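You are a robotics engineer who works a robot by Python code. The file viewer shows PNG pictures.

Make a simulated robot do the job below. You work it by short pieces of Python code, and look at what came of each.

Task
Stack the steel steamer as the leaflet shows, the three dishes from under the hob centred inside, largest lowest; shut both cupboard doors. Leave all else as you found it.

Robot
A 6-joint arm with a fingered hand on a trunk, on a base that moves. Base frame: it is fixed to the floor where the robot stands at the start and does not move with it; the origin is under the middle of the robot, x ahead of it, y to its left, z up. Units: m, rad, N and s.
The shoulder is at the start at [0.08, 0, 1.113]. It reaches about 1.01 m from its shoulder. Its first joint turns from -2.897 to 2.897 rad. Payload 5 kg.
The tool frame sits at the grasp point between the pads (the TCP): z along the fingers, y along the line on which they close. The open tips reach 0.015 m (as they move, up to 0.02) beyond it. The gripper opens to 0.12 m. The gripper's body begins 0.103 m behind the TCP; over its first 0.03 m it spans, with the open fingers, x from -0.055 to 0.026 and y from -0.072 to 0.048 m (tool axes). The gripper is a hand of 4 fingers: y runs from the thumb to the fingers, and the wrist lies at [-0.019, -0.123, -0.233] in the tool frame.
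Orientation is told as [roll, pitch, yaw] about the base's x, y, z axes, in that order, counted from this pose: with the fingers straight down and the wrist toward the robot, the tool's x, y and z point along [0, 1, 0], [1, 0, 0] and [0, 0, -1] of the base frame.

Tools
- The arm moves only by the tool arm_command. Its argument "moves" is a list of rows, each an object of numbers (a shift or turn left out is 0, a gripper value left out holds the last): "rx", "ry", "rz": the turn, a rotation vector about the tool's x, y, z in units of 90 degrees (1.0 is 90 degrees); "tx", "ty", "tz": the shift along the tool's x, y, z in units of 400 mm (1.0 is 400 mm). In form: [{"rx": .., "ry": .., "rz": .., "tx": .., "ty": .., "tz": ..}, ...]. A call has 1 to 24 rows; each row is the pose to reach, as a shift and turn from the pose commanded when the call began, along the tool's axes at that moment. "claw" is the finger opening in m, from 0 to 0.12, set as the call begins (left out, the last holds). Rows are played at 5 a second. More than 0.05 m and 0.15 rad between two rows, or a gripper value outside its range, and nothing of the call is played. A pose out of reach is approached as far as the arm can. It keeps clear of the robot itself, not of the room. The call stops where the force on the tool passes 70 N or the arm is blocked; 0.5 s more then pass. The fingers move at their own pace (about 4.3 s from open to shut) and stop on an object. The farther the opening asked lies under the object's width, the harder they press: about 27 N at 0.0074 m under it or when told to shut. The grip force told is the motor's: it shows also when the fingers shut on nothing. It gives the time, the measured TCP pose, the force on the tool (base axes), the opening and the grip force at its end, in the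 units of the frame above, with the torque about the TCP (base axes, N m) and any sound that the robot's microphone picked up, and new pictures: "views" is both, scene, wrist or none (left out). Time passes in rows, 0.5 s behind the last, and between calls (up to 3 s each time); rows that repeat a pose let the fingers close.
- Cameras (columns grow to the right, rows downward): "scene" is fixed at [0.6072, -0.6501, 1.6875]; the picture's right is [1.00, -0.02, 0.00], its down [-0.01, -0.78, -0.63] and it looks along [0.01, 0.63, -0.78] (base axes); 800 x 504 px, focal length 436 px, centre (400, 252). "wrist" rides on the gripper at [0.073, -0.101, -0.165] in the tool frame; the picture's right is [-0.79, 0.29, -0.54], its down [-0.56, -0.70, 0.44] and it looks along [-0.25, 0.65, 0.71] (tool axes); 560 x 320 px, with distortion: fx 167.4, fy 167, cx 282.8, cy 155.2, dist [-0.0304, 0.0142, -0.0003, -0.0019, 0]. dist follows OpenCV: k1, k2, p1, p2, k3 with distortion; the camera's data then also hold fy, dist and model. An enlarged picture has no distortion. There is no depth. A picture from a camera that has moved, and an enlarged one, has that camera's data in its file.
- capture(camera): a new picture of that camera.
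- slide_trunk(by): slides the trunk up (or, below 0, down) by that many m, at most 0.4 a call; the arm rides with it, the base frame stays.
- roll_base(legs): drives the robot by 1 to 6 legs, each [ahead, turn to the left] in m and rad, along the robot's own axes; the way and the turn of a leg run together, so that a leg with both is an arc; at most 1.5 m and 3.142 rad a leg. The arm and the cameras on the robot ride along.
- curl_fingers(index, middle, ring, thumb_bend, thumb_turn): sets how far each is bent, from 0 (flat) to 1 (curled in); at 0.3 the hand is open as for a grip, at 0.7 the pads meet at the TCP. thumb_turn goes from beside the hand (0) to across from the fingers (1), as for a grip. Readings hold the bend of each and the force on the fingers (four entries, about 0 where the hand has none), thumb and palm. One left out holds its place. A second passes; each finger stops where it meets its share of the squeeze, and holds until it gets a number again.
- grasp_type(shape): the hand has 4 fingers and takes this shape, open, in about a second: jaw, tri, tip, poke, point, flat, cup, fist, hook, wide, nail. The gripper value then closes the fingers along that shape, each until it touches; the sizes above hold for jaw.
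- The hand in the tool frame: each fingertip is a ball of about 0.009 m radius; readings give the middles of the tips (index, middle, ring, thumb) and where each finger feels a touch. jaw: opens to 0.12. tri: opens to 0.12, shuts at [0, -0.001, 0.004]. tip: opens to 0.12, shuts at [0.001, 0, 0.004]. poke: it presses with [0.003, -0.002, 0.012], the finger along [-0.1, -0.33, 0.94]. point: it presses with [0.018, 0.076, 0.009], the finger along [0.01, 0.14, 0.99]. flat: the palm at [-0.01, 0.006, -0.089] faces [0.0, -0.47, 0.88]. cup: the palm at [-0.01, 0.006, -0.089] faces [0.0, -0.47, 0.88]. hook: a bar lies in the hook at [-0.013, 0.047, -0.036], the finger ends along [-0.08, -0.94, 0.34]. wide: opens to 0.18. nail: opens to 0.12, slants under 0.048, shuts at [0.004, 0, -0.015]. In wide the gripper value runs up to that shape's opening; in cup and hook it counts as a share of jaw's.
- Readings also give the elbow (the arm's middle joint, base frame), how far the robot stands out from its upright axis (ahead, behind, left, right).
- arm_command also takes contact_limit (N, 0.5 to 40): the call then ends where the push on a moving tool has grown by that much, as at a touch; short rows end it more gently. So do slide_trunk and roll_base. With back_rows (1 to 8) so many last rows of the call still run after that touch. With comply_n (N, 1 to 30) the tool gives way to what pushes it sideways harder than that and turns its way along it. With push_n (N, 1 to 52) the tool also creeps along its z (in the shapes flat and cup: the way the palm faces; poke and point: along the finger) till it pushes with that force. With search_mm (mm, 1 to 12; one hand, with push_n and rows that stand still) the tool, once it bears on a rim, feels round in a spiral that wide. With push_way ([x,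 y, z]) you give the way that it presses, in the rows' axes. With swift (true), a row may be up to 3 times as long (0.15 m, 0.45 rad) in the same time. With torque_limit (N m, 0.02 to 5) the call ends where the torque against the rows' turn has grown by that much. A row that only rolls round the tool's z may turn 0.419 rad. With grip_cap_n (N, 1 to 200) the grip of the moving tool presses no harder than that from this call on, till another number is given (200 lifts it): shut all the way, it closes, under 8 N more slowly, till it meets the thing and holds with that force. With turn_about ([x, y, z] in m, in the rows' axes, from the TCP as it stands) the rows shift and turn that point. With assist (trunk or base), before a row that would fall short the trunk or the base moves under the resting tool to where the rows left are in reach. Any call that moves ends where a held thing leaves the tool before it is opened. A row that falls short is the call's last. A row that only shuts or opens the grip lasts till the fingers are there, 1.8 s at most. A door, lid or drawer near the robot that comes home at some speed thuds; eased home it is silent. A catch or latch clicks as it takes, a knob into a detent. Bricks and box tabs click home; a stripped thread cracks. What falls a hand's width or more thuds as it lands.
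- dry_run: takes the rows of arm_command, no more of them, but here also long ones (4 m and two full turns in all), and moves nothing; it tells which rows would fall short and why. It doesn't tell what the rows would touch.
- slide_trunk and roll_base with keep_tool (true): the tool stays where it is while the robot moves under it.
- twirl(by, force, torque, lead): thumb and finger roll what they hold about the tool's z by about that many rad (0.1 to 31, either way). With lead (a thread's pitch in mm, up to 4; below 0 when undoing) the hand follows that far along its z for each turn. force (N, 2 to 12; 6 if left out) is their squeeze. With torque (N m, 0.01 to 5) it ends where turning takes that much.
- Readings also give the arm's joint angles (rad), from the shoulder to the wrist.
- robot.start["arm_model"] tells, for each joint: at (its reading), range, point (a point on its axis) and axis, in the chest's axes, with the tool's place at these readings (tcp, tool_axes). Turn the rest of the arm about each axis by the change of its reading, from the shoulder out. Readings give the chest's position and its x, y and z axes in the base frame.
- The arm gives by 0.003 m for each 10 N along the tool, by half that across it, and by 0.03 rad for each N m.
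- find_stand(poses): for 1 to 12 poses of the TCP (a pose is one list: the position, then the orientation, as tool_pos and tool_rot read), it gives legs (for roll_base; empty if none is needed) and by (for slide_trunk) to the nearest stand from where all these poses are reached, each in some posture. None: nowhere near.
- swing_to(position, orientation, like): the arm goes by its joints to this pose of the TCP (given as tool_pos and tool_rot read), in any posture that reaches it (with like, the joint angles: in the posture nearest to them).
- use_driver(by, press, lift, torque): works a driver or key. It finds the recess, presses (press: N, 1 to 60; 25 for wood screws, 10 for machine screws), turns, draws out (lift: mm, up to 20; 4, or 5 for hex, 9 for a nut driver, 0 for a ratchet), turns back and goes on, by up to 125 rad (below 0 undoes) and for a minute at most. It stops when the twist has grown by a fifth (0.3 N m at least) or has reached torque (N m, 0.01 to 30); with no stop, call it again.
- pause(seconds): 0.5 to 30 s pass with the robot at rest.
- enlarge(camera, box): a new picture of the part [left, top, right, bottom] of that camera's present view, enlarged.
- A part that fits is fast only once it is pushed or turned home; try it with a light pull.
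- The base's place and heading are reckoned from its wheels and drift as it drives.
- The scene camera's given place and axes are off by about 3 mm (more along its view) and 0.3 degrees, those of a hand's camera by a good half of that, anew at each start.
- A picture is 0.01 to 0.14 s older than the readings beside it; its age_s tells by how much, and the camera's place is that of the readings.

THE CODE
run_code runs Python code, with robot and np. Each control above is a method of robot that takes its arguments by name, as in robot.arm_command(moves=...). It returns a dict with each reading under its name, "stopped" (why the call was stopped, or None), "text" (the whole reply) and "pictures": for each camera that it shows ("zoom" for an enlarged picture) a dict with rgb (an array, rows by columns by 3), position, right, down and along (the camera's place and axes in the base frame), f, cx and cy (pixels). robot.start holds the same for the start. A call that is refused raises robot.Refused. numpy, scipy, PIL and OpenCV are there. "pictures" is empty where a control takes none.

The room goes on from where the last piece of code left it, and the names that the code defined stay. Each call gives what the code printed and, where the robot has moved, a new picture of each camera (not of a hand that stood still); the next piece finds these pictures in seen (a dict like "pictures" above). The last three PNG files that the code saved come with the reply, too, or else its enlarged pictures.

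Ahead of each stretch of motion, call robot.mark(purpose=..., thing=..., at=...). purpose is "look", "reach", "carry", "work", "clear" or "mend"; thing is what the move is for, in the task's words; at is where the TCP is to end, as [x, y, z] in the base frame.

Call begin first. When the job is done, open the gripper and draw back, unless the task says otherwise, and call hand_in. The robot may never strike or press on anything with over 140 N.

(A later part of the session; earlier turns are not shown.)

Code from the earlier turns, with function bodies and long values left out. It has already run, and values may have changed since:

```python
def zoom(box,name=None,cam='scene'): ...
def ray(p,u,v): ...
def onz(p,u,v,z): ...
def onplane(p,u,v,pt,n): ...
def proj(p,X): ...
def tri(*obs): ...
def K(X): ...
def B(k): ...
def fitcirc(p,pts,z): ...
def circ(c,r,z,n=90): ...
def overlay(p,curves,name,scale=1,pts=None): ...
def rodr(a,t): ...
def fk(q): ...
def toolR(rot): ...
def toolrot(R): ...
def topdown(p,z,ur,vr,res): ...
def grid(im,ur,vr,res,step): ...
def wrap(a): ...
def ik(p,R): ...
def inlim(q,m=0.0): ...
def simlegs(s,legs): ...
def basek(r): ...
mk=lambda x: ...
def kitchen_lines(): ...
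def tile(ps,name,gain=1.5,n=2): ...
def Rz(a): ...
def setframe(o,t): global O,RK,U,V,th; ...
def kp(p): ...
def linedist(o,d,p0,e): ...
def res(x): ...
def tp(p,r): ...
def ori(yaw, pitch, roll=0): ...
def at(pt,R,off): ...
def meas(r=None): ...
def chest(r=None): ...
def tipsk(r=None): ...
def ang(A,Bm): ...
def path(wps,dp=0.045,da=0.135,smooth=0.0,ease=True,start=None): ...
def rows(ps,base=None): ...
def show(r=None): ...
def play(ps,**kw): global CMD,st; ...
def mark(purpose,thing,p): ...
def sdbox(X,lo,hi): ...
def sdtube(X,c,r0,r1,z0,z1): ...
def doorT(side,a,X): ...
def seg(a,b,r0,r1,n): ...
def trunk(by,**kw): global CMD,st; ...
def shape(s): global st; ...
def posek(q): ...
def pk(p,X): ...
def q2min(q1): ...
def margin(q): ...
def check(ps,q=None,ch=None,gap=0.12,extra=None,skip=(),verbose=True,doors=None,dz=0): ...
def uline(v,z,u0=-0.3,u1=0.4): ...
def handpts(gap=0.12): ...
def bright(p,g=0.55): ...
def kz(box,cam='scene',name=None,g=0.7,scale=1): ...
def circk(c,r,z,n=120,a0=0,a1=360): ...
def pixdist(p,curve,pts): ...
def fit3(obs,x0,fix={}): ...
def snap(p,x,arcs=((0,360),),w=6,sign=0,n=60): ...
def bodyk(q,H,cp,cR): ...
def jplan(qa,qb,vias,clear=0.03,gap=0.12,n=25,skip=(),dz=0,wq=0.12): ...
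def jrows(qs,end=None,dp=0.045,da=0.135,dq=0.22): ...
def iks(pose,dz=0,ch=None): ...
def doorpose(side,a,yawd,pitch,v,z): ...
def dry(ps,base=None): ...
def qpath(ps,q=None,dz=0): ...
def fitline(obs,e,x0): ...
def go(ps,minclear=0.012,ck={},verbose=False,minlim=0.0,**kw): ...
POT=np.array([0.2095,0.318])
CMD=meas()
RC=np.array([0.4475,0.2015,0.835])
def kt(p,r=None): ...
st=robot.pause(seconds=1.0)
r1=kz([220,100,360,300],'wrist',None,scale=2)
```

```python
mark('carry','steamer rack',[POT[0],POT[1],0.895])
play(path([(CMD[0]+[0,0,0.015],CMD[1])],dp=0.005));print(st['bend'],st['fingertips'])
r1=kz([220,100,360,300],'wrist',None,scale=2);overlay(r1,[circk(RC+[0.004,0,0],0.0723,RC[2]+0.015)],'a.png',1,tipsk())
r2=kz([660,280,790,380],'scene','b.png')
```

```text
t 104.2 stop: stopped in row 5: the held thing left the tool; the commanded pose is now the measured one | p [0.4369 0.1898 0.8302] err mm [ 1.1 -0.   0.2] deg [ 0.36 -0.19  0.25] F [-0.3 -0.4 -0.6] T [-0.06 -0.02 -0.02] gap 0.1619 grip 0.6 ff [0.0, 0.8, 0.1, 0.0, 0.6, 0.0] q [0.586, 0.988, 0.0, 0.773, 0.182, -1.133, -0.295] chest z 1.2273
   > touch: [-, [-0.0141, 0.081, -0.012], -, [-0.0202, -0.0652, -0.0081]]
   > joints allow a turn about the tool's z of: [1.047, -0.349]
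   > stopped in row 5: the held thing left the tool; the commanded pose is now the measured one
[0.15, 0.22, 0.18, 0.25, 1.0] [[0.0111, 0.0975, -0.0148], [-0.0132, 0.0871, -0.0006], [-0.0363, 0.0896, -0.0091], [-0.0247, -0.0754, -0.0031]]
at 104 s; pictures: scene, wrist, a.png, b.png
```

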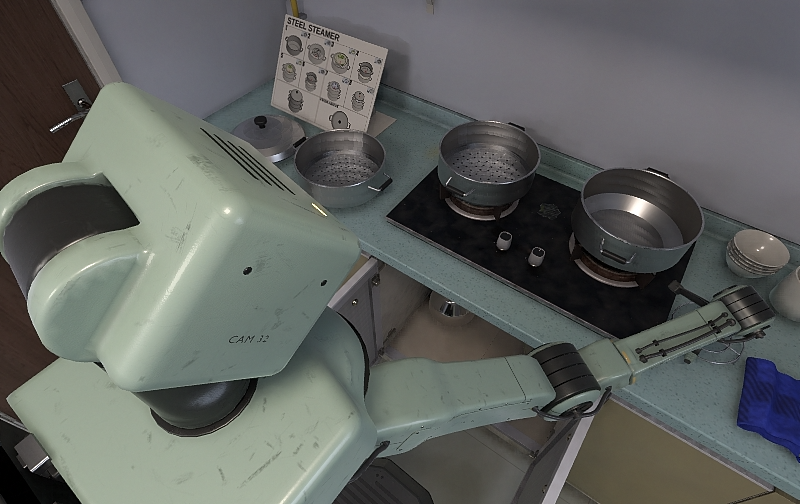

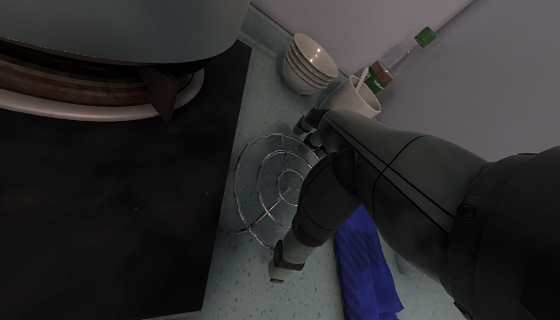

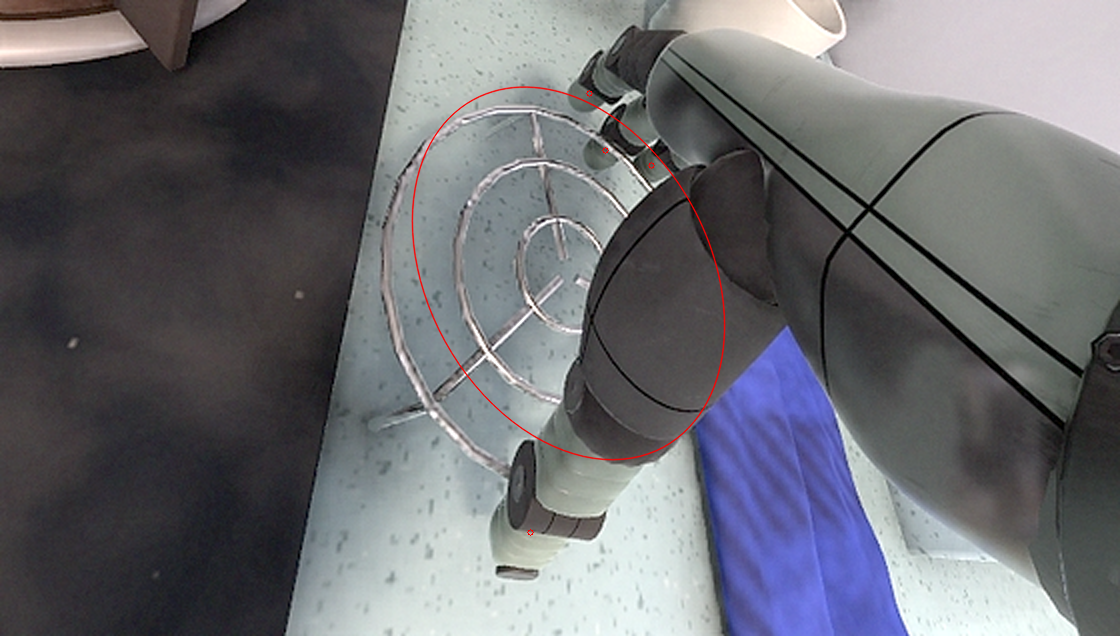

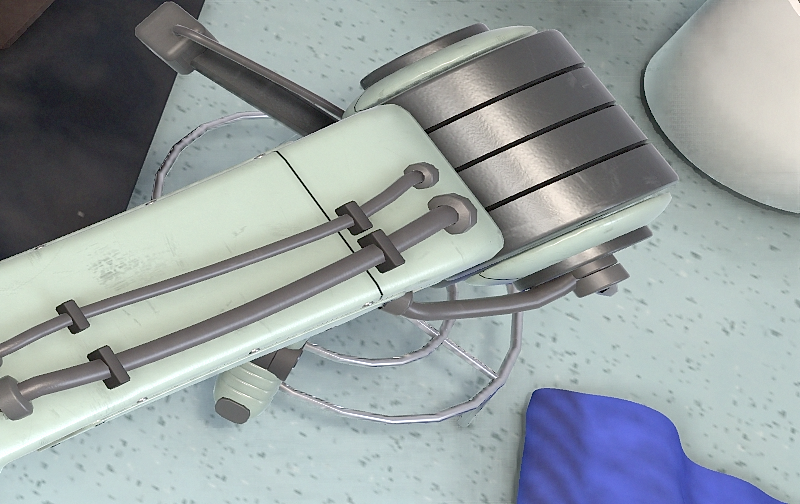

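```python
CMD=meas()
xr,e=fit3([(r1,[(387,265),(402,185),(450,125),(530,109),(590,135),(400,350),(432,410),(490,465)])],[*RC,0.072],{3:0.0723,2:0.837});print(xr,e)
RC=xr[:3];Rr=ori(80,90)
mark('mend','steamer rack',at(RC,Rr,[0,-0.0263,0])[0])
play(path([(CMD[0]+[0,0,0.04],CMD[1])],dp=0.02))
shape('jaw')
go(path([at(RC+[0,0,0.026],Rr,[0,-0.0263,0])],dp=0.01,da=0.05),claw=0.102)
print(st['fingertips']);print(tipsk())
r1=kz([200,120,360,280],'wrist',None,scale=2);overlay(r1,[circk(RC,r,RC[2]) for r in (0.0723,0.0471,0.0222)],'a.png',1,tipsk())
```

```text
[0.4478 0.1946 0.837  0.0723] 0.0014990266569933754
t 105.2 stop: stopped in row 4: the held thing left the tool; the commanded pose is now the measured one | p [0.4365 0.1897 0.8664] err mm [-0.4 -0.1 -3.8] deg [ 0.04  0.11 -0.11] F [-0.5 -0.  -0.3] T [-0.02 -0.03 -0.03] gap 0.16 grip 0.0 ff [0.1, 0.0, 0.1, 0.0, 0.1, 0.0] q [0.585, 1.0, 0.0, 0.848, 0.175, -1.216, -0.279] chest z 1.2274
   > joints allow a turn about the tool's z of: [1.047, -0.349]
   > stopped in row 4: the held thing left the tool; the commanded pose is now the measured one
t 106.1 stop: None | p [0.4366 0.1899 0.8661] err mm [ 0.1  0.2 -0.3] deg [-0.02 -0.05  0.11] F [-0.2 -0.   0.2] T [ 0.02 -0.01 -0.01] gap 0.1128 grip 0.1 ff [0.1, 0.1, 0.0, 0.2, 0.1, 0.0] q [0.585, 1.002, 0.0, 0.843, 0.175, -1.215, -0.279] chest z 1.2273
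[[0.0075, 0.068, 0.0029], [-0.0147, 0.0698, 0.0045], [-0.0364, 0.0713, 0.0008], [0.0005, -0.0698, 0.0019]]
rows 5 clear -1.000 lim -1.00 step 0.18 would fall short: row 5 (row 5: the arm is stretched; short by 0.006 m and 0.017 rad; the last pose is in reach with the trunk moved by -0.05 m; with assist the robot looks for a place from which the rows are in reach)
0 [0.439 0.194 0.866] [ 0.59  1.04  0.78  0.19 -1.19 -0.31] lim 0.74 step 0.06 top 0.042 pot 0.087
1 [0.443 0.202 0.865] [ 0.59  1.09  0.66  0.23 -1.14 -0.38] lim 0.62 step 0.12 top 0.041 pot 0.088
2 [0.447 0.21  0.864] [ 0.6   1.18  0.48  0.27 -1.06 -0.45] lim 0.44 step 0.18 top 0.040 pot 0.088
3 [0.4507 0.2173 0.8633] UNREACHABLE
4 [0.4523 0.2205 0.863 ] UNREACHABLE
Traceback (most recent call last):
  File "code65", line 7, in <module>
    go(path([at(RC+[0,0,0.026],Rr,[0,-0.0263,0])],dp=0.01,da=0.05),claw=0.102)
    ~~^^^^^^^^^^^^^^^^^^^^^^^^^^^^^^^^^^^^^^^^^^^^^^^^^^^^^^^^^^^^^^^^^^^^^^^^
  File "code53", line 7, in go
    if bad: raise RuntimeError('path not clear; nothing moved')
            ^^^^^^^^^^^^^^^^^^^^^^^^^^^^^^^^^^^^^^^^^^^^^^^^^^^
RuntimeError: path not clear; nothing moved
at 106 s; pictures: scene, wrist
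```

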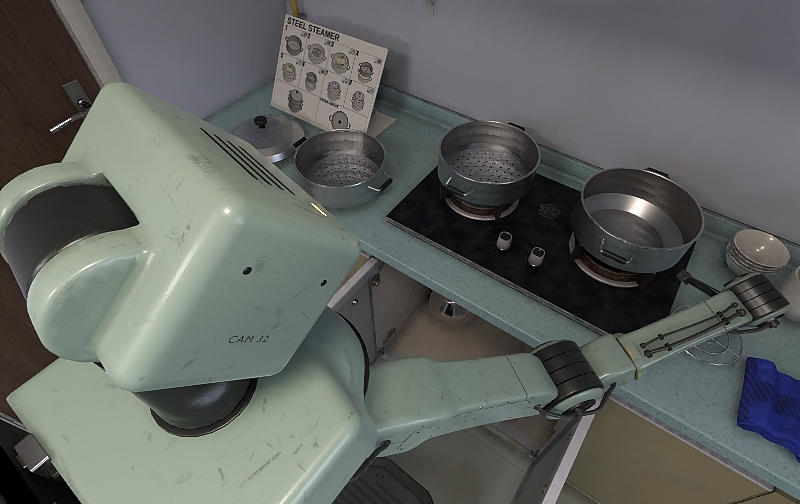

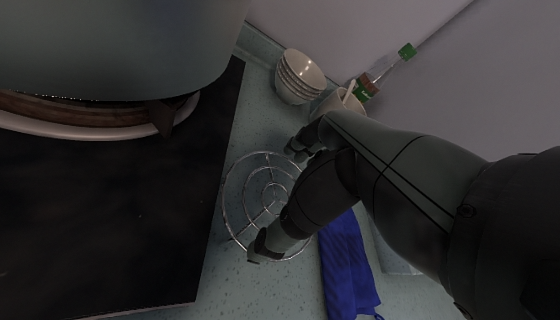

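```python
def roll(legs,**kw):
    global st,CMD
    st=robot.roll_base(legs=[[float(a),float(b)] for a,b in legs],**kw);CMD=meas();show();b=basek(st);print('base',b[:2],np.degrees(b[2]))
mark('reach','steamer rack',at(RC,Rr,[0,-0.0263,0])[0])
roll([[0.065,0]],keep_tool=True)
go(path([at(RC+[0,0,0.024],Rr,[0,-0.0263,0])],dp=0.012,da=0.06),claw=0.102)
print(st['fingertips']);print(tipsk())
r1=kz([200,120,360,280],'wrist',None,scale=2);overlay(r1,[circk(RC,r,RC[2]) for r in (0.0723,0.0471,0.0222)],'a.png',1,tipsk())
r2=kz([660,280,790,380],'scene',None);overlay(r2,[circk(RC,r,RC[2]) for r in (0.0723,0.0471,0.0222)],'b.png',1,tipsk())
```

```text
t 108.7 stop: None | p [0.4365 0.1893 0.8638] err mm [0. 0. 0.] deg [0. 0. 0.] F [ 0.6 -0.1 -0.8] T [ 0.01 -0.03 -0.04] gap 0.1122 grip 0.1 ff [0.1, 0.1, 0.1, 0.0, 0.1, 0.1] q [0.641, 0.829, 0.0, 1.197, 0.199, -1.403, -0.297] chest z 1.2285
base [ 0.0033 -0.521 ] 87.89619491651938
rows 4 clear 0.037 lim 0.62 step 0.11 every row is in reach
t 110.1 stop: None | p [0.4515 0.2195 0.8613] err mm [-0.9 -1.   0.3] deg [-0.29  0.34 -0.24] F [0.7 0.4 0.4] T [-0.   -0.01  0.  ] gap 0.1009 grip 0.0 ff [0.1, 0.1, 0.0, 0.1, 0.0, 0.1] q [0.656, 0.981, 0.0, 0.885, 0.307, -1.304, -0.504] chest z 1.2285
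   > joints allow a turn about the tool's z of: [1.571, -0.349]
[[0.0081, 0.0597, 0.0044], [-0.0142, 0.0599, 0.0044], [-0.036, 0.0608, -0.0007], [-0.0002, -0.0609, 0.0029]]
[[0.4541 0.2796 0.8566]
 [0.4761 0.2759 0.8565]
 [0.4977 0.2729 0.8615]
 [0.4408 0.1595 0.8588]]
at 110 s; pictures: scene, wrist, a.png, b.png
```

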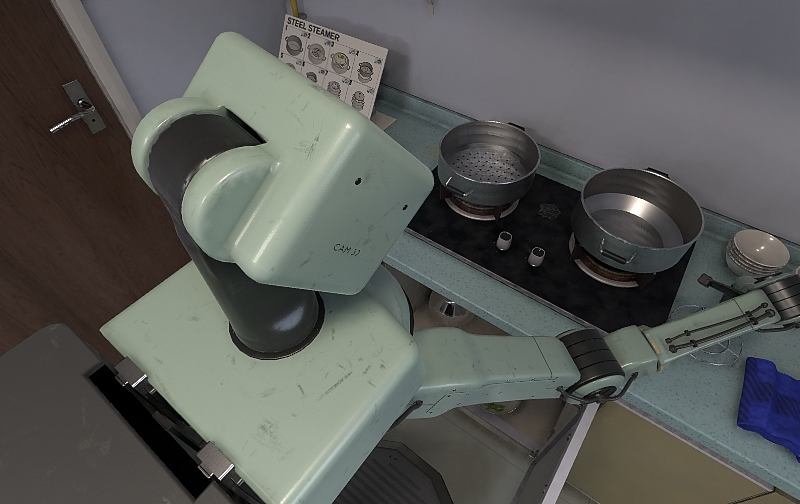

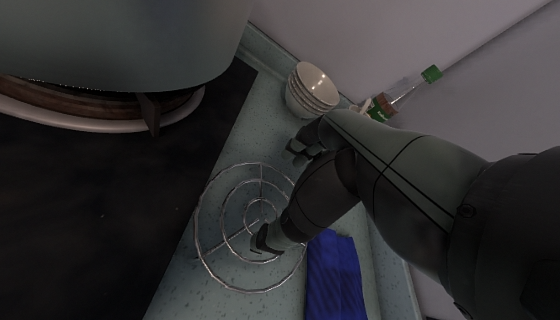

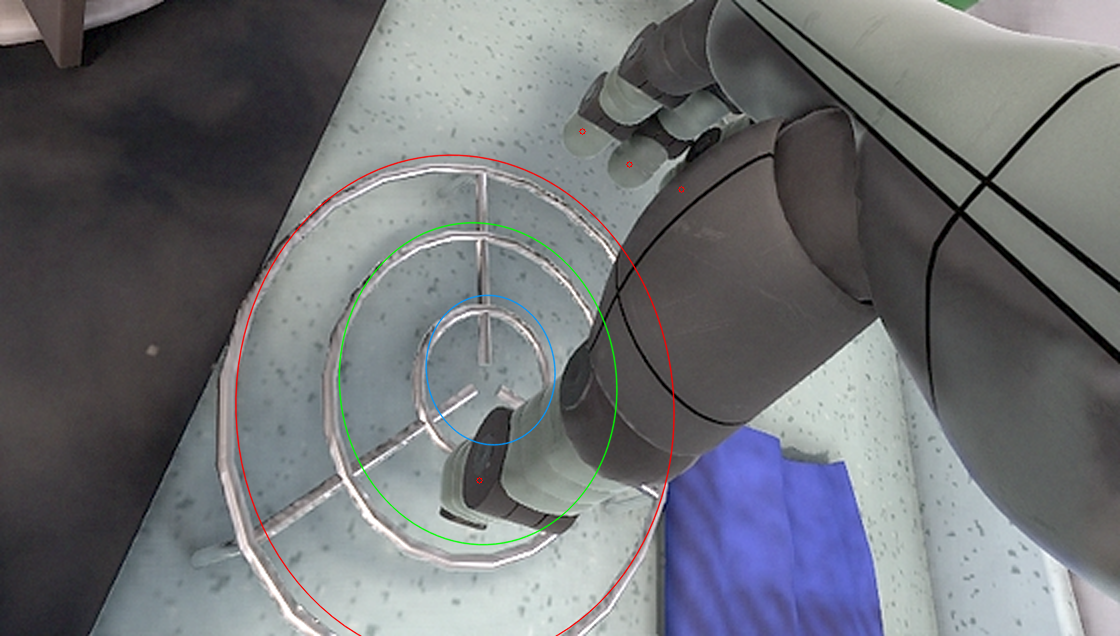

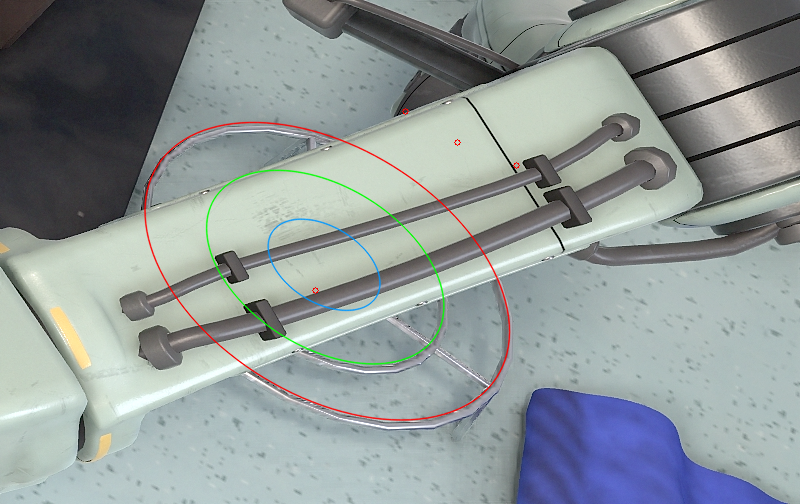

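```python
CMD=meas()
x1,e=fit3([(r1,[(227,410),(250,295),(330,205),(430,168),(520,178),(600,240),(237,500),(262,555),(305,622)])],[*RC,0.072],{2:0.837});print(x1,e)
x2,e=fit3([(r1,[(330,390),(352,302),(410,248),(480,235),(560,272),(345,475),(400,541),(480,565),(545,546)])],[*RC,0.047],{2:0.837});print(x2,e)
x3,e=fit3([(r1,[(419,385),(440,325),(485,308),(530,330),(548,375),(432,435)])],[*RC,0.022],{2:0.837});print(x3,e)
RC=(x1+x2+x3)[:3]/3
g=at([RC[0],RC[1],0.837],Rr,[0,-0.0263,0])
ok=play(path([(g[0]+[0,0,0.016],Rr),g],dp=0.008,smooth=0.3),contact_limit=4);print(tipsk())
if ok:
    play([CMD]*4,claw=0.08,grip_cap_n=14);print(st['fingertips'])
r1=kz([200,120,360,280],'wrist',None,scale=2);overlay(r1,[circk(RC,r,RC[2]) for r in (0.0723,0.0471,0.0222)],'a.png',1,tipsk())
```

```text
[0.4462 0.1902 0.837  0.0712] 0.000632659958825885
[0.4471 0.1896 0.837  0.0474] 0.00032718168241227394
[0.4468 0.1895 0.837  0.0224] 0.00034250842546120603
t 111.4 stop: stopped in row 4: the force on the tool changed by as much as was asked; the commanded pose now lies on the row's line, as far along as the tool got | p [0.4514 0.2157 0.8538] err mm [ 0.1  0.  16.8] deg [-0.28 -0.3   0.22] F [-0.1  0.   0.2] T [-0.04  0.02  0.03] gap 0.1009 grip 0.2 ff [0.0, 0.1, 0.1, 0.1, 0.9, 0.0] q [0.658, 0.96, 0.0, 0.899, 0.311, -1.293, -0.518] chest z 1.2281
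   > touch: [-, -, -, [0.0017, -0.064, 0.0129]]
   > joints allow a turn about the tool's z of: [1.571, -0.349]
   > stopped in row 4: the force on the tool changed by as much as was asked; the commanded pose now lies on the row's line, as far along as the tool got
[[0.4536 0.2759 0.8491]
 [0.4756 0.2723 0.8492]
 [0.4972 0.2695 0.8545]
 [0.4413 0.1557 0.8511]]
at 111 s; pictures: scene, wrist, a.png
```

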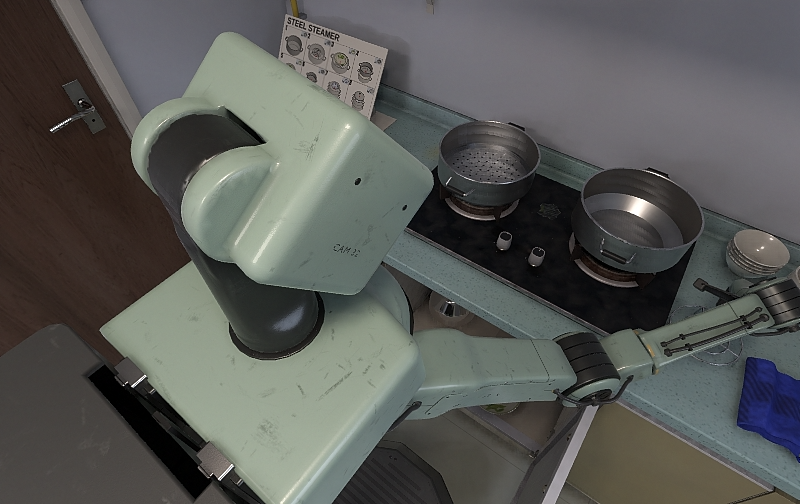

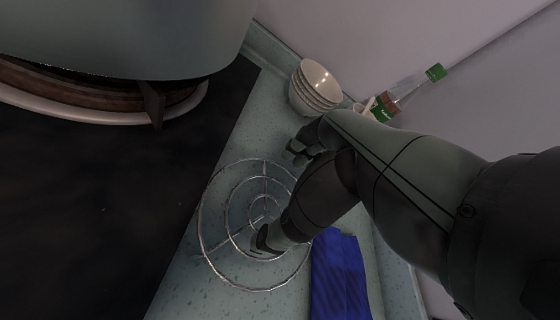

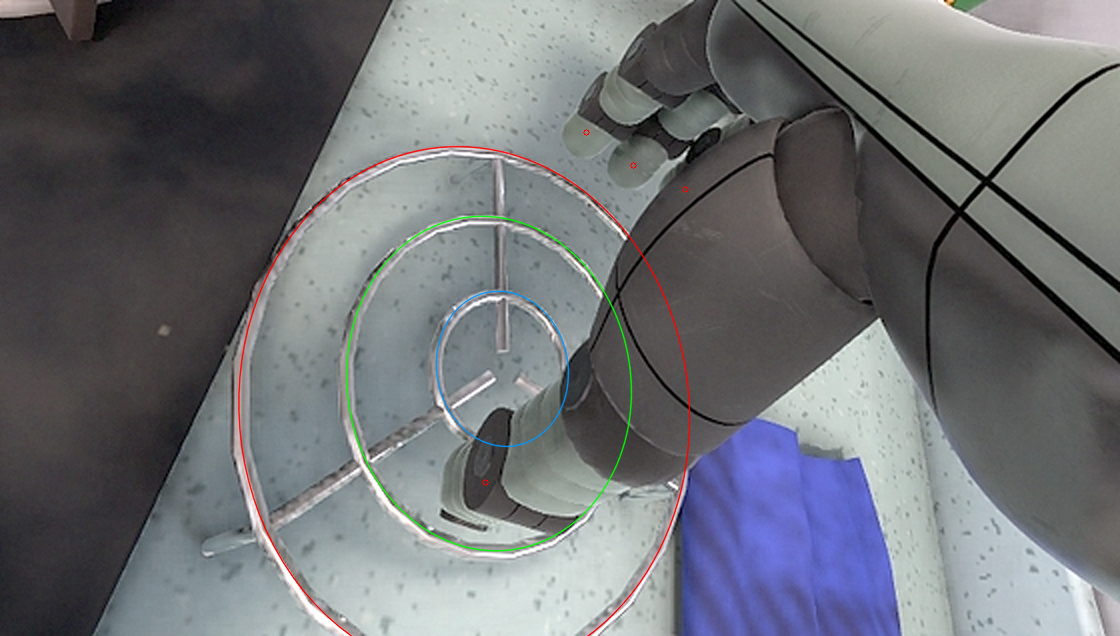

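```python
CMD=meas();Rr=ori(72,95)
g=at([RC[0],RC[1],0.838],Rr,[-0.007,0.020,-0.0155])
mark('mend','steamer rack',g[0])
go(path([(CMD[0]+[0,-0.005,0.008],CMD[1]),(g[0]+[0,0,0.035],Rr)],dp=0.015,da=0.06,smooth=0.4),claw=0.12,grip_cap_n=20)
st=robot.curl_fingers(index=0.07,middle=0.07,ring=0.09);show();print(st['bend'],st['fingertips']);print(tipsk())
T=g[0]+np.array(st['fingertips'])@Rr.T;print(np.c_[np.linalg.norm(T[:,:2]-RC[:2],axis=1),T[:,2]])
r1=kz([200,100,360,280],'wrist',None,scale=2);overlay(r1,[circk(RC,r,RC[2]) for r in (0.0723,)],'a.png',1,tipsk())
```

```text
rows 5 clear 0.029 lim 0.52 step 0.08 every row is in reach
t 112.8 stop: None | p [0.4341 0.1732 0.8603] err mm [0.6 1.4 1. ] deg [ 0.76 -0.13  0.02] F [-1.1  1.2  2.8] T [ 0.17 -0.09 -0.01] gap 0.1201 grip 0.0 ff [0.0, 2.7, 0.0, 0.1, 0.0, 0.0] q [0.649, 0.853, 0.0, 1.162, 0.199, -1.478, -0.33] chest z 1.2282
   > touch: [-, [-0.0119, 0.073, 0.0141], -, -]
   > joints allow a turn about the tool's z of: [1.571, -0.698]
t 114.0 stop: None | p [0.4341 0.1726 0.8596] err mm [0.7 0.9 0.3] deg [ 0.7  -0.11  0.02] F [-0.3 -0.3  0. ] T [-0.   -0.01  0.03] gap 0.1352 grip 0.1 ff [0.0, 0.0, 0.1, 0.1, 0.0, 0.0] q [0.649, 0.852, 0.0, 1.162, 0.199, -1.477, -0.33] chest z 1.2281
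   > mean force: [0.29, 0.05, 0.37]
[0.23, 0.14, 0.11, 0.25, 0.98] [[0.0107, 0.0802, -0.001], [-0.0141, 0.1027, -0.0064], [-0.0399, 0.1025, -0.0154], [-0.0003, -0.0696, 0.0027]]
[[0.4487 0.252  0.8546]
 [0.4793 0.2661 0.8583]
 [0.504  0.2586 0.8672]
 [0.4129 0.1063 0.8621]]
[[0.0613 0.8183]
 [0.0819 0.8217]
 [0.0885 0.8307]
 [0.0911 0.8277]]
at 114 s; pictures: scene, wrist, a.png
```

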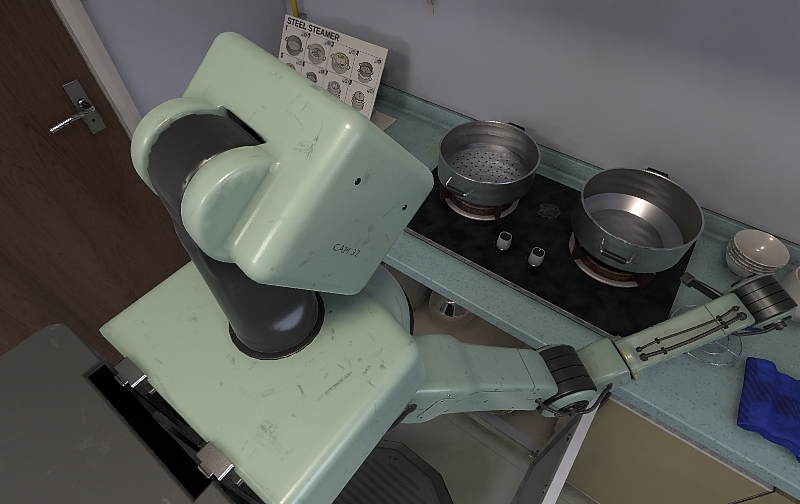

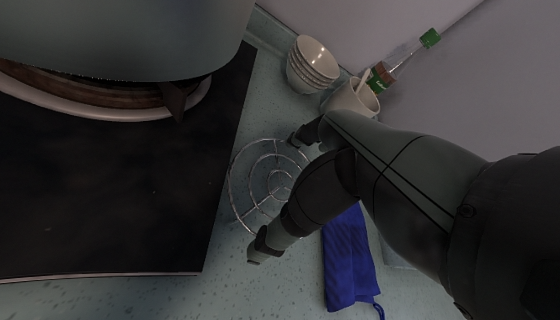

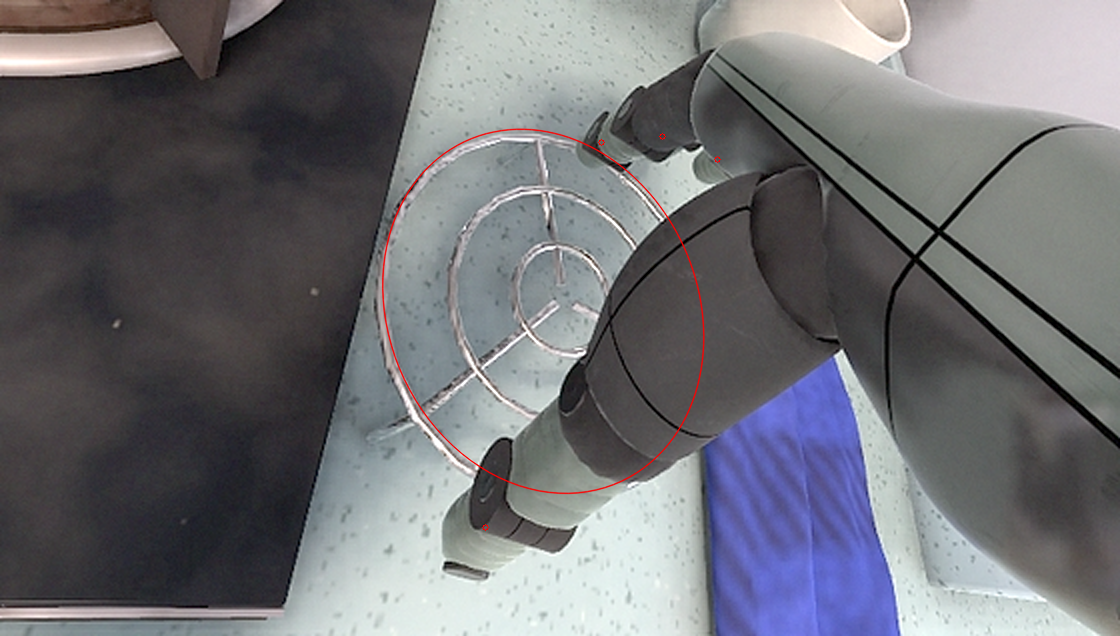

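```python
st=robot.pause(seconds=1.2);show();print(st['bend'],st['fingertips'])
x1,e=fit3([(r1,[(379,290),(398,210),(450,155),(530,136),(578,146),(390,365),(420,420),(465,466),(650,203)])],[*RC,0.072],{2:0.8375});print(x1,e)
x2,e=fit3([(r1,[(453,290),(470,225),(510,193),(548,190),(600,208),(630,240),(462,340),(480,367),(525,410)])],[*RC,0.047],{2:0.8375});print(x2,e)
RC=(x1+x2)[:3]/2;g=at([RC[0],RC[1],0.838],Rr,[-0.007,0.019,-0.0135])
T=g[0]+np.array(st['fingertips'])@Rr.T;print(np.c_[np.linalg.norm(T[:,:2]-RC[:2],axis=1),T[:,2]])
```

```text
t 115.2 stop: None | p [0.4341 0.1726 0.8596] err mm [0.7 0.9 0.3] deg [ 0.7  -0.11  0.02] F [0.7 0.1 0. ] T [-0.04  0.02  0.03] gap 0.1416 grip 0.0 ff [0.0, 0.0, 0.0, 0.1, 0.0, 0.1] q [0.649, 0.852, 0.0, 1.162, 0.199, -1.477, -0.33] chest z 1.2281
   > mean force: [0.18, -0.05, -0.07]
[0.19, 0.08, 0.09, 0.33, 0.99] [[0.0103, 0.0857, -0.0048], [-0.015, 0.1134, -0.0114], [-0.0397, 0.1053, -0.0168], [-0.0003, -0.0696, 0.0027]]
[0.4453 0.1866 0.8375 0.0714] 0.0003103598877468603
[ 1.094  -0.2909  0.8375  0.5851] 2.5282602560382216e-11
[[0.0679 0.8235]
 [0.0942 0.8277]
 [0.0922 0.8338]
 [0.0899 0.8296]]
at 115 s; pictures: scene, wrist
```

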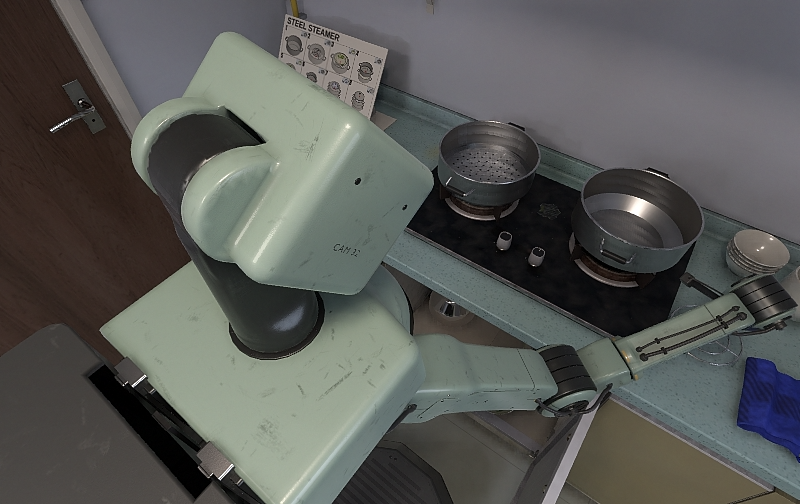

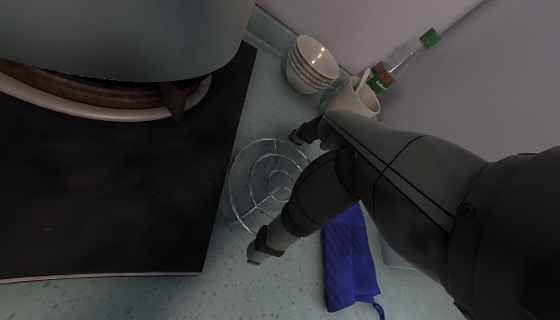

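```python
RC=x1[:3].copy();g=at([RC[0],RC[1],0.838],Rr,[-0.007,0.019,-0.0135])
st=robot.curl_fingers(index=0.0);show();print(st['bend'],st['fingertips'])
T=g[0]+np.array(st['fingertips'])@Rr.T;print(np.c_[np.linalg.norm(T[:,:2]-RC[:2],axis=1),T[:,2]])
```

```text
t 116.1 stop: None | p [0.4341 0.1726 0.8596] err mm [0.7 0.9 0.3] deg [ 0.7  -0.11  0.02] F [0.1 0.4 0.9] T [-0.02  0.04  0.01] gap 0.142 grip 0.2 ff [0.0, 0.0, 0.0, 0.1, 0.0, 0.1] q [0.649, 0.852, 0.0, 1.162, 0.199, -1.477, -0.33] chest z 1.2281
   > mean force: [-0.01, -0.12, -0.04]
[0.19, 0.07, 0.09, 0.26, 0.99] [[0.0118, 0.0856, -0.004], [-0.014, 0.1155, -0.0123], [-0.0397, 0.1053, -0.0168], [-0.0003, -0.0696, 0.0027]]
[[0.0682 0.8227]
 [0.0963 0.8284]
 [0.0922 0.8338]
 [0.0899 0.8296]]
at 116 s; pictures: scene, wrist
```

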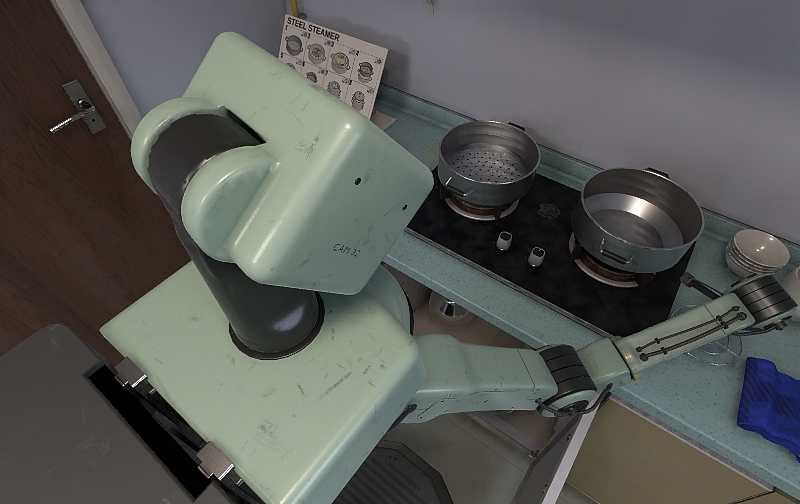

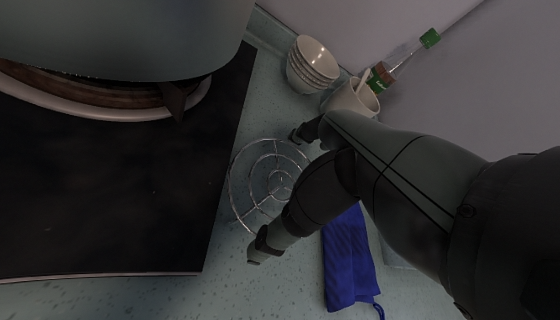

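```python
st=robot.pause(seconds=1.5);show();print(st['bend'],st['fingertips'])
T=g[0]+np.array(st['fingertips'])@Rr.T;print(np.c_[np.linalg.norm(T[:,:2]-RC[:2],axis=1),T[:,2]])
r2=kz([275,100,355,165],'wrist','b.png',scale=2)
```

```text
t 117.6 stop: None | p [0.4341 0.1726 0.8596] err mm [0.7 0.9 0.3] deg [ 0.7  -0.11  0.02] F [-0.1 -0.6 -0.6] T [-0.02  0.01  0.01] gap 0.1419 grip 0.1 ff [0.0, 0.0, 0.0, 0.1, 0.0, 0.0] q [0.649, 0.852, 0.0, 1.162, 0.199, -1.477, -0.33] chest z 1.2281
   > mean force: [-0.15, -0.08, -0.26]
[0.19, 0.07, 0.09, 0.26, 0.99] [[0.0118, 0.0856, -0.004], [-0.014, 0.1155, -0.0123], [-0.0397, 0.1053, -0.0168], [-0.0003, -0.0696, 0.0027]]
[[0.0682 0.8227]
 [0.0963 0.8284]
 [0.0922 0.8338]
 [0.0899 0.8296]]
at 118 s; pictures: scene, wrist, b.png
```

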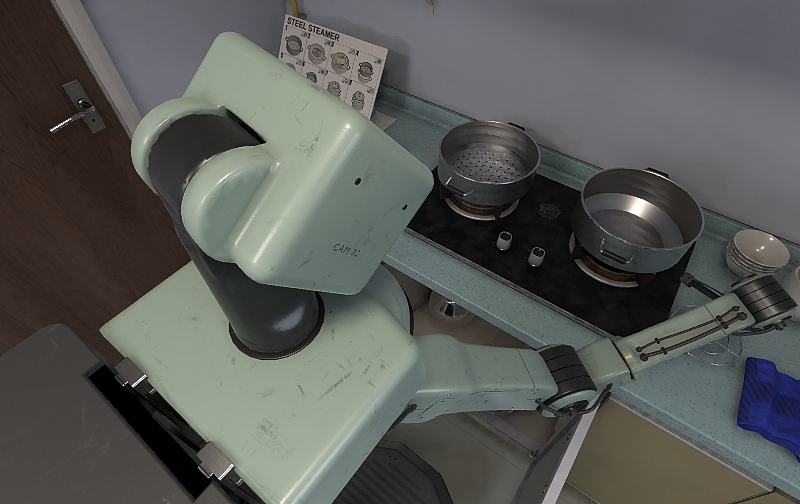

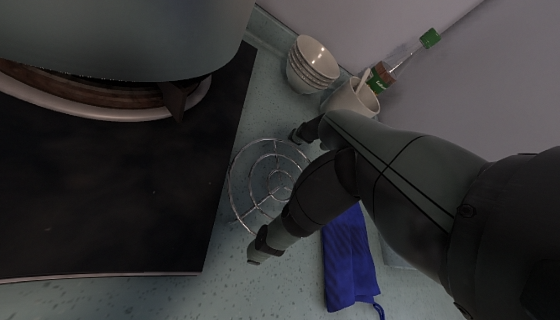

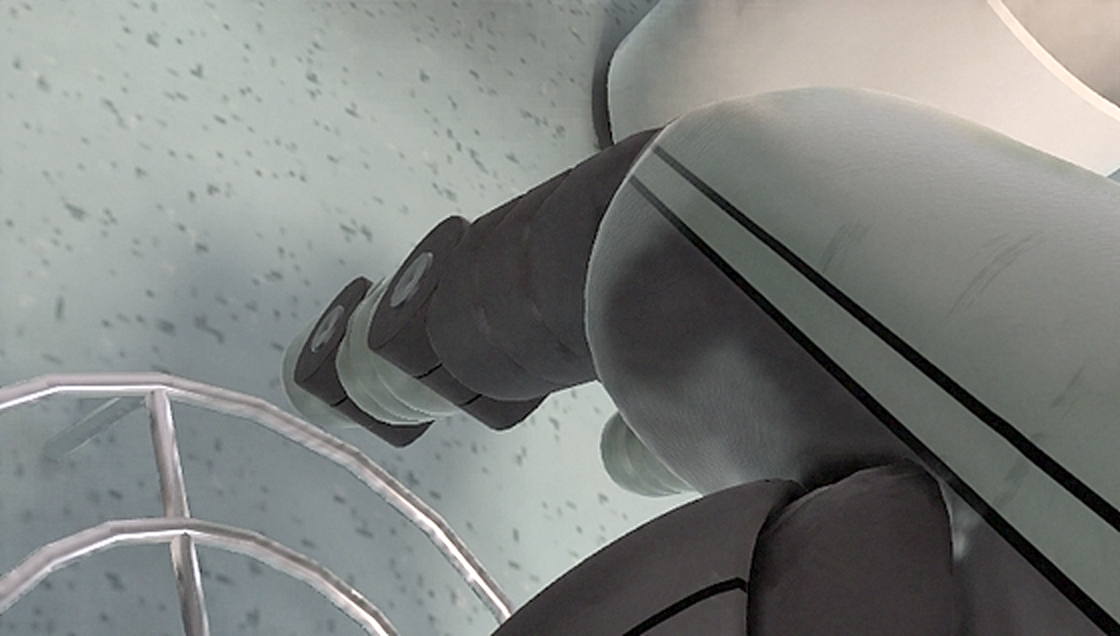

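```python
shape('wide');CMD=meas();Rr=ori(72,96)
g=at([RC[0],RC[1],0.838],Rr,[-0.006,0.011,-0.015])
T=g[0]+np.array(st['fingertips'])@Rr.T;print(np.c_[np.linalg.norm(T[:,:2]-RC[:2],axis=1),T[:,2]])
ok=play(path([(g[0]+[0,0,0.025],Rr),g],dp=0.012,smooth=0.3),contact_limit=5);print(tipsk())
if ok:
    st=robot.curl_fingers(thumb_bend=0.6,thumb_turn=0.95);show();print(st['bend'],st['fingertips'])
    st=robot.pause(seconds=1.5);show();print(st['bend'],st['fingertips'])
r1=kz([200,100,360,280],'wrist',None,scale=2);overlay(r1,[circk(RC,r,RC[2]) for r in (0.0723,)],'a.png',1,tipsk())
```

```text
t 118.5 stop: None | p [0.4341 0.1726 0.8597] err mm [0.7 0.9 0.4] deg [ 0.7  -0.11  0.02] F [-0.4 -0.3  0. ] T [ 0.04  0.01 -0.01] gap 0.1785 grip 0.0 ff [0.1, 0.0, 0.0, 0.1, 0.1, 0.1] q [0.649, 0.852, 0.0, 1.162, 0.199, -1.477, -0.33] chest z 1.2281
[[0.008, 0.0985, -0.0188], [-0.014, 0.0991, -0.0165], [-0.0363, 0.0999, -0.0217], [0.0001, -0.1001, -0.0184]]
[[0.0885 0.8326]
 [0.0881 0.8303]
 [0.0941 0.8354]
 [0.1103 0.853 ]]
t 120.4 stop: None | p [0.4345 0.1768 0.8236] err mm [-1.2  0.3 -0.6] deg [ 0.22 -0.01  0.08] F [-0.2  0.1 -0.2] T [-0.03 -0.01 -0.03] gap 0.1795 grip 0.0 ff [0.1, 0.1, 0.0, 0.0, 0.0, 0.0] q [0.642, 0.85, 0.0, 1.066, 0.187, -1.405, -0.342] chest z 1.2281
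   > joints allow a turn about the tool's z of: [1.396, -0.698]
[[0.4589 0.2747 0.8329]
 [0.4784 0.2687 0.8312]
 [0.4991 0.2613 0.8364]
 [0.404  0.0833 0.8529]]
t 121.6 stop: None | p [0.4348 0.1748 0.8244] err mm [-0.9 -1.7  0.2] deg [ 0.15 -0.05 -0.15] F [-1.4  0.2  5. ] T [-0.13  0.07 -0.05] gap 0.1518 grip 12.8 ff [6.1, 4.6, 0.9, 0.0, 13.6, 0.1] q [0.642, 0.853, 0.0, 1.066, 0.185, -1.41, -0.34] chest z 1.2282
   > mean force: [-0.18, -0.22, 1.07]
   > touch: [[0.0063, 0.0965, -0.0288], [-0.0142, 0.097, -0.0244], [-0.033, 0.0928, -0.0237], [0.003, -0.0485, -0.0093]]
[0.1, 0.13, 0.12, 0.21, 1.0] [[0.0086, 0.1034, -0.0234], [-0.0134, 0.1033, -0.02], [-0.0361, 0.1006, -0.0223], [0.0019, -0.0611, 0.0042]]
t 123.1 stop: None | p [0.4345 0.1752 0.8241] err mm [-1.2 -1.3 -0.1] deg [-0.05  0.08 -0.15] F [0.5 0.5 2. ] T [-0.1   0.08 -0.01] gap 0.1484 grip 9.3 ff [3.9, 4.1, 1.3, 0.1, 9.7, 0.0] q [0.641, 0.855, 0.0, 1.063, 0.183, -1.41, -0.339] chest z 1.2281
   > mean force: [0.07, -0.12, 3.43]
   > touch: [[0.0062, 0.0926, -0.0269], [-0.0143, 0.0951, -0.0242], [-0.0344, 0.0931, -0.0237], [-0.0028, -0.0479, -0.0083]]
[0.12, 0.14, 0.12, 0.24, 1.0] [[0.008, 0.1013, -0.0206], [-0.0136, 0.1017, -0.0199], [-0.0361, 0.1006, -0.0223], [-0.0012, -0.06, 0.0044]]
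at 123 s; pictures: scene, wrist, a.png
```

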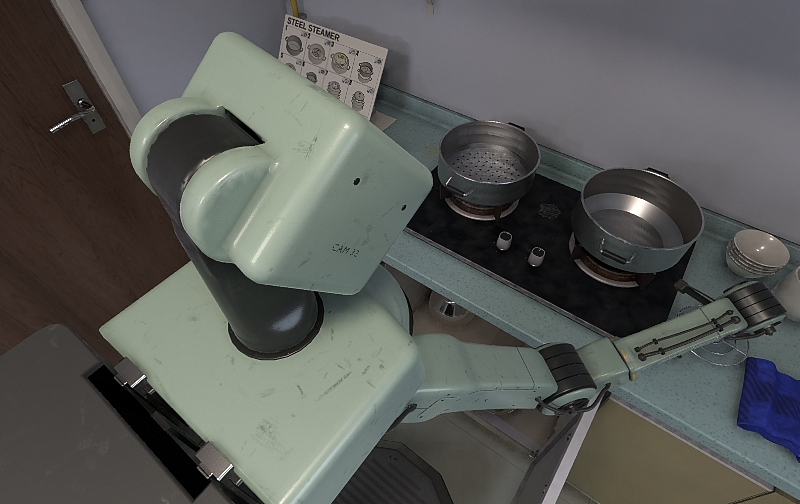

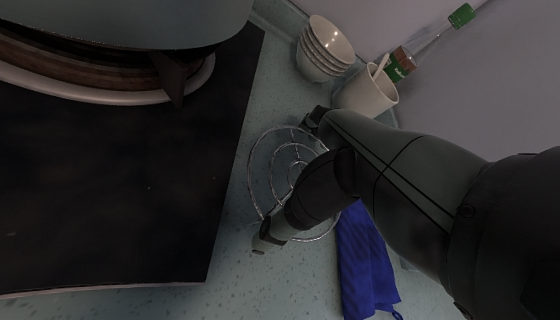

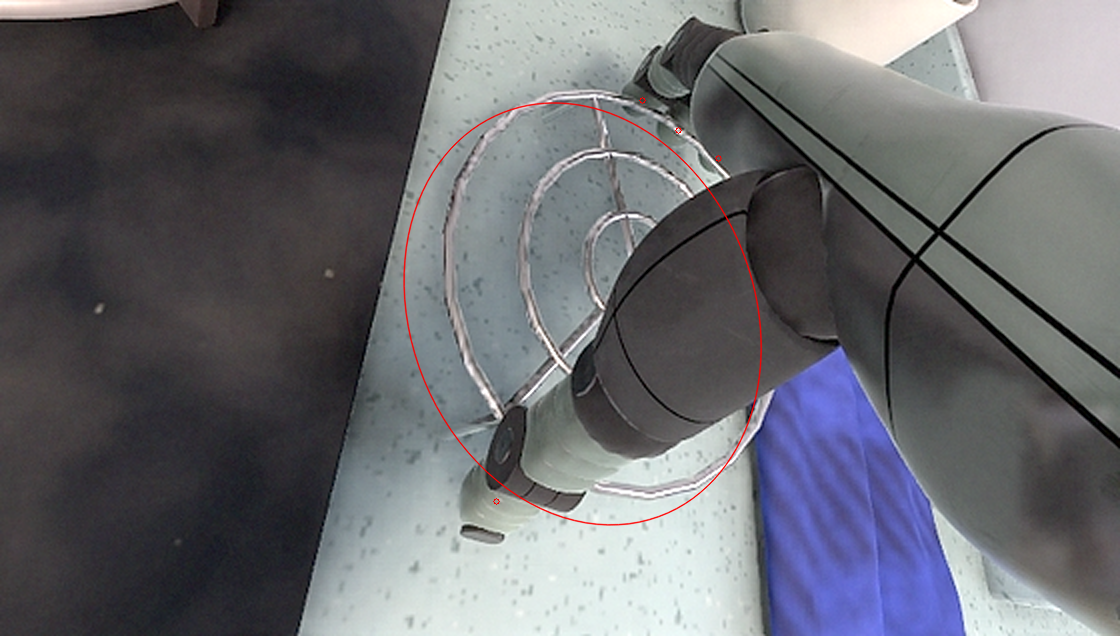

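```python
x1,e=fit3([(r1,[(449,265),(462,180),(510,118),(590,95),(660,112),(715,160),(460,340),(498,412),(650,495),(720,470),(760,415)])],[*RC,0.072],{2:0.838});print(x1,e)
P,R=meas();rackT=R.T@(x1[:3]-P);print(rackT)
mark('carry','steamer rack',[POT[0],POT[1]-0.02,0.90])
play(path([(CMD[0]+[0,0,0.02],CMD[1])],dp=0.007));print(st['bend'],st['fingertips'])
P,R=meas();c=P+R@rackT
r1=kz([200,100,360,280],'wrist',None,scale=2);overlay(r1,[circk(c,0.0723,c[2])],'a.png',1,tipsk())
```

```text
[0.4568 0.1955 0.838  0.0724] 0.0008624283422215956
[-0.0149  0.0246 -0.0166]
t 124.2 stop: None | p [0.4345 0.1771 0.843 ] err mm [-1.2  0.6 -1.2] deg [ 0.02 -0.07  0.03] F [ 0.3  0.5 -0.4] T [-0.01  0.01  0.01] gap 0.1442 grip 6.1 ff [3.0, 2.8, 0.8, 0.0, 6.3, 0.0] q [0.642, 0.869, 0.0, 1.089, 0.183, -1.447, -0.333] chest z 1.2281
   > touch: [[0.006, 0.0919, -0.0266], [-0.0142, 0.0953, -0.0234], [-0.0344, 0.0928, -0.0225], [0.0053, -0.0454, -0.0046]]
   > joints allow a turn about the tool's z of: [1.571, -0.698]
[0.13, 0.14, 0.12, 0.24, 0.96] [[0.0091, 0.1002, -0.02], [-0.0139, 0.101, -0.0198], [-0.0361, 0.1006, -0.0223], [0.0067, -0.057, 0.0064]]
at 124 s; pictures: scene, wrist, a.png
```

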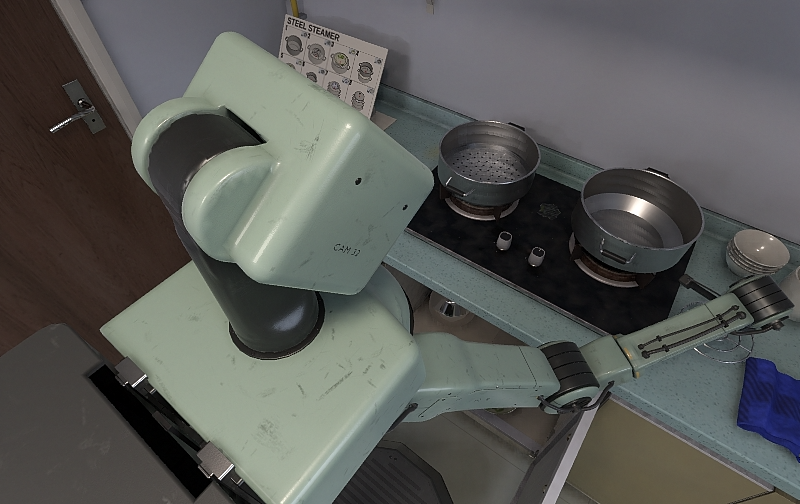

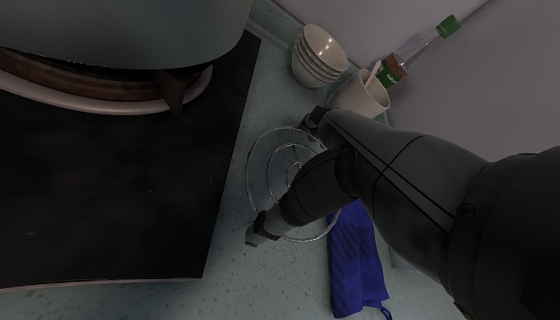

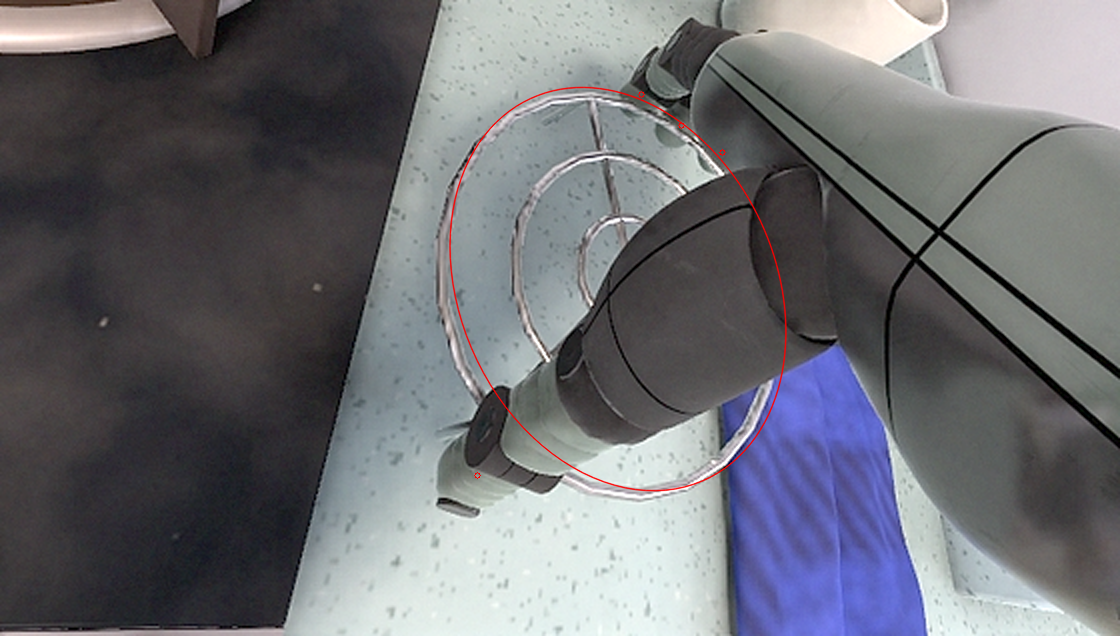

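```python
st=robot.curl_fingers(thumb_bend=0.6,thumb_turn=1.0);show();print(st['bend'],st['fingertips'])
st=robot.pause(seconds=1.0);show();print(st['bend'],st['fingertips'])
r1=kz([200,100,360,280],'wrist',None,scale=2);overlay(r1,[circk(c,0.0723,c[2])],'a.png',1,tipsk())
```

```text
t 125.1 stop: None | p [0.4346 0.1771 0.8431] err mm [-1.1  0.6 -1.1] deg [ 0.13 -0.1   0.03] F [0.9 0.  0.2] T [-0.    0.02  0.  ] gap 0.1431 grip 0.0 ff [0.0, 0.0, 0.0, 0.0, 0.0, 0.0] q [0.642, 0.869, 0.0, 1.089, 0.183, -1.447, -0.333] chest z 1.2281
   > mean force: [0.42, -0.11, -0.58]
[0.15, 0.16, 0.12, 0.19, 1.0] [[0.0081, 0.0967, -0.0185], [-0.0126, 0.0993, -0.0183], [-0.0365, 0.0991, -0.0227], [-0.0034, -0.0599, 0.0043]]
t 126.1 stop: None | p [0.4345 0.1771 0.8429] err mm [-1.2  0.6 -1.3] deg [ 0.02 -0.07  0.03] F [-0.2 -0.5 -0.9] T [ 0.05  0.02 -0.03] gap 0.1431 grip 0.0 ff [0.0, 0.0, 0.1, 0.1, 0.0, 0.0] q [0.642, 0.869, 0.0, 1.089, 0.183, -1.447, -0.333] chest z 1.2281
   > mean force: [0.3, -0.01, 0.03]
[0.15, 0.16, 0.12, 0.19, 1.0] [[0.0081, 0.0967, -0.0185], [-0.0126, 0.0993, -0.0183], [-0.0365, 0.0991, -0.0227], [-0.0034, -0.0599, 0.0043]]
at 126 s; pictures: scene, wrist, a.png
```

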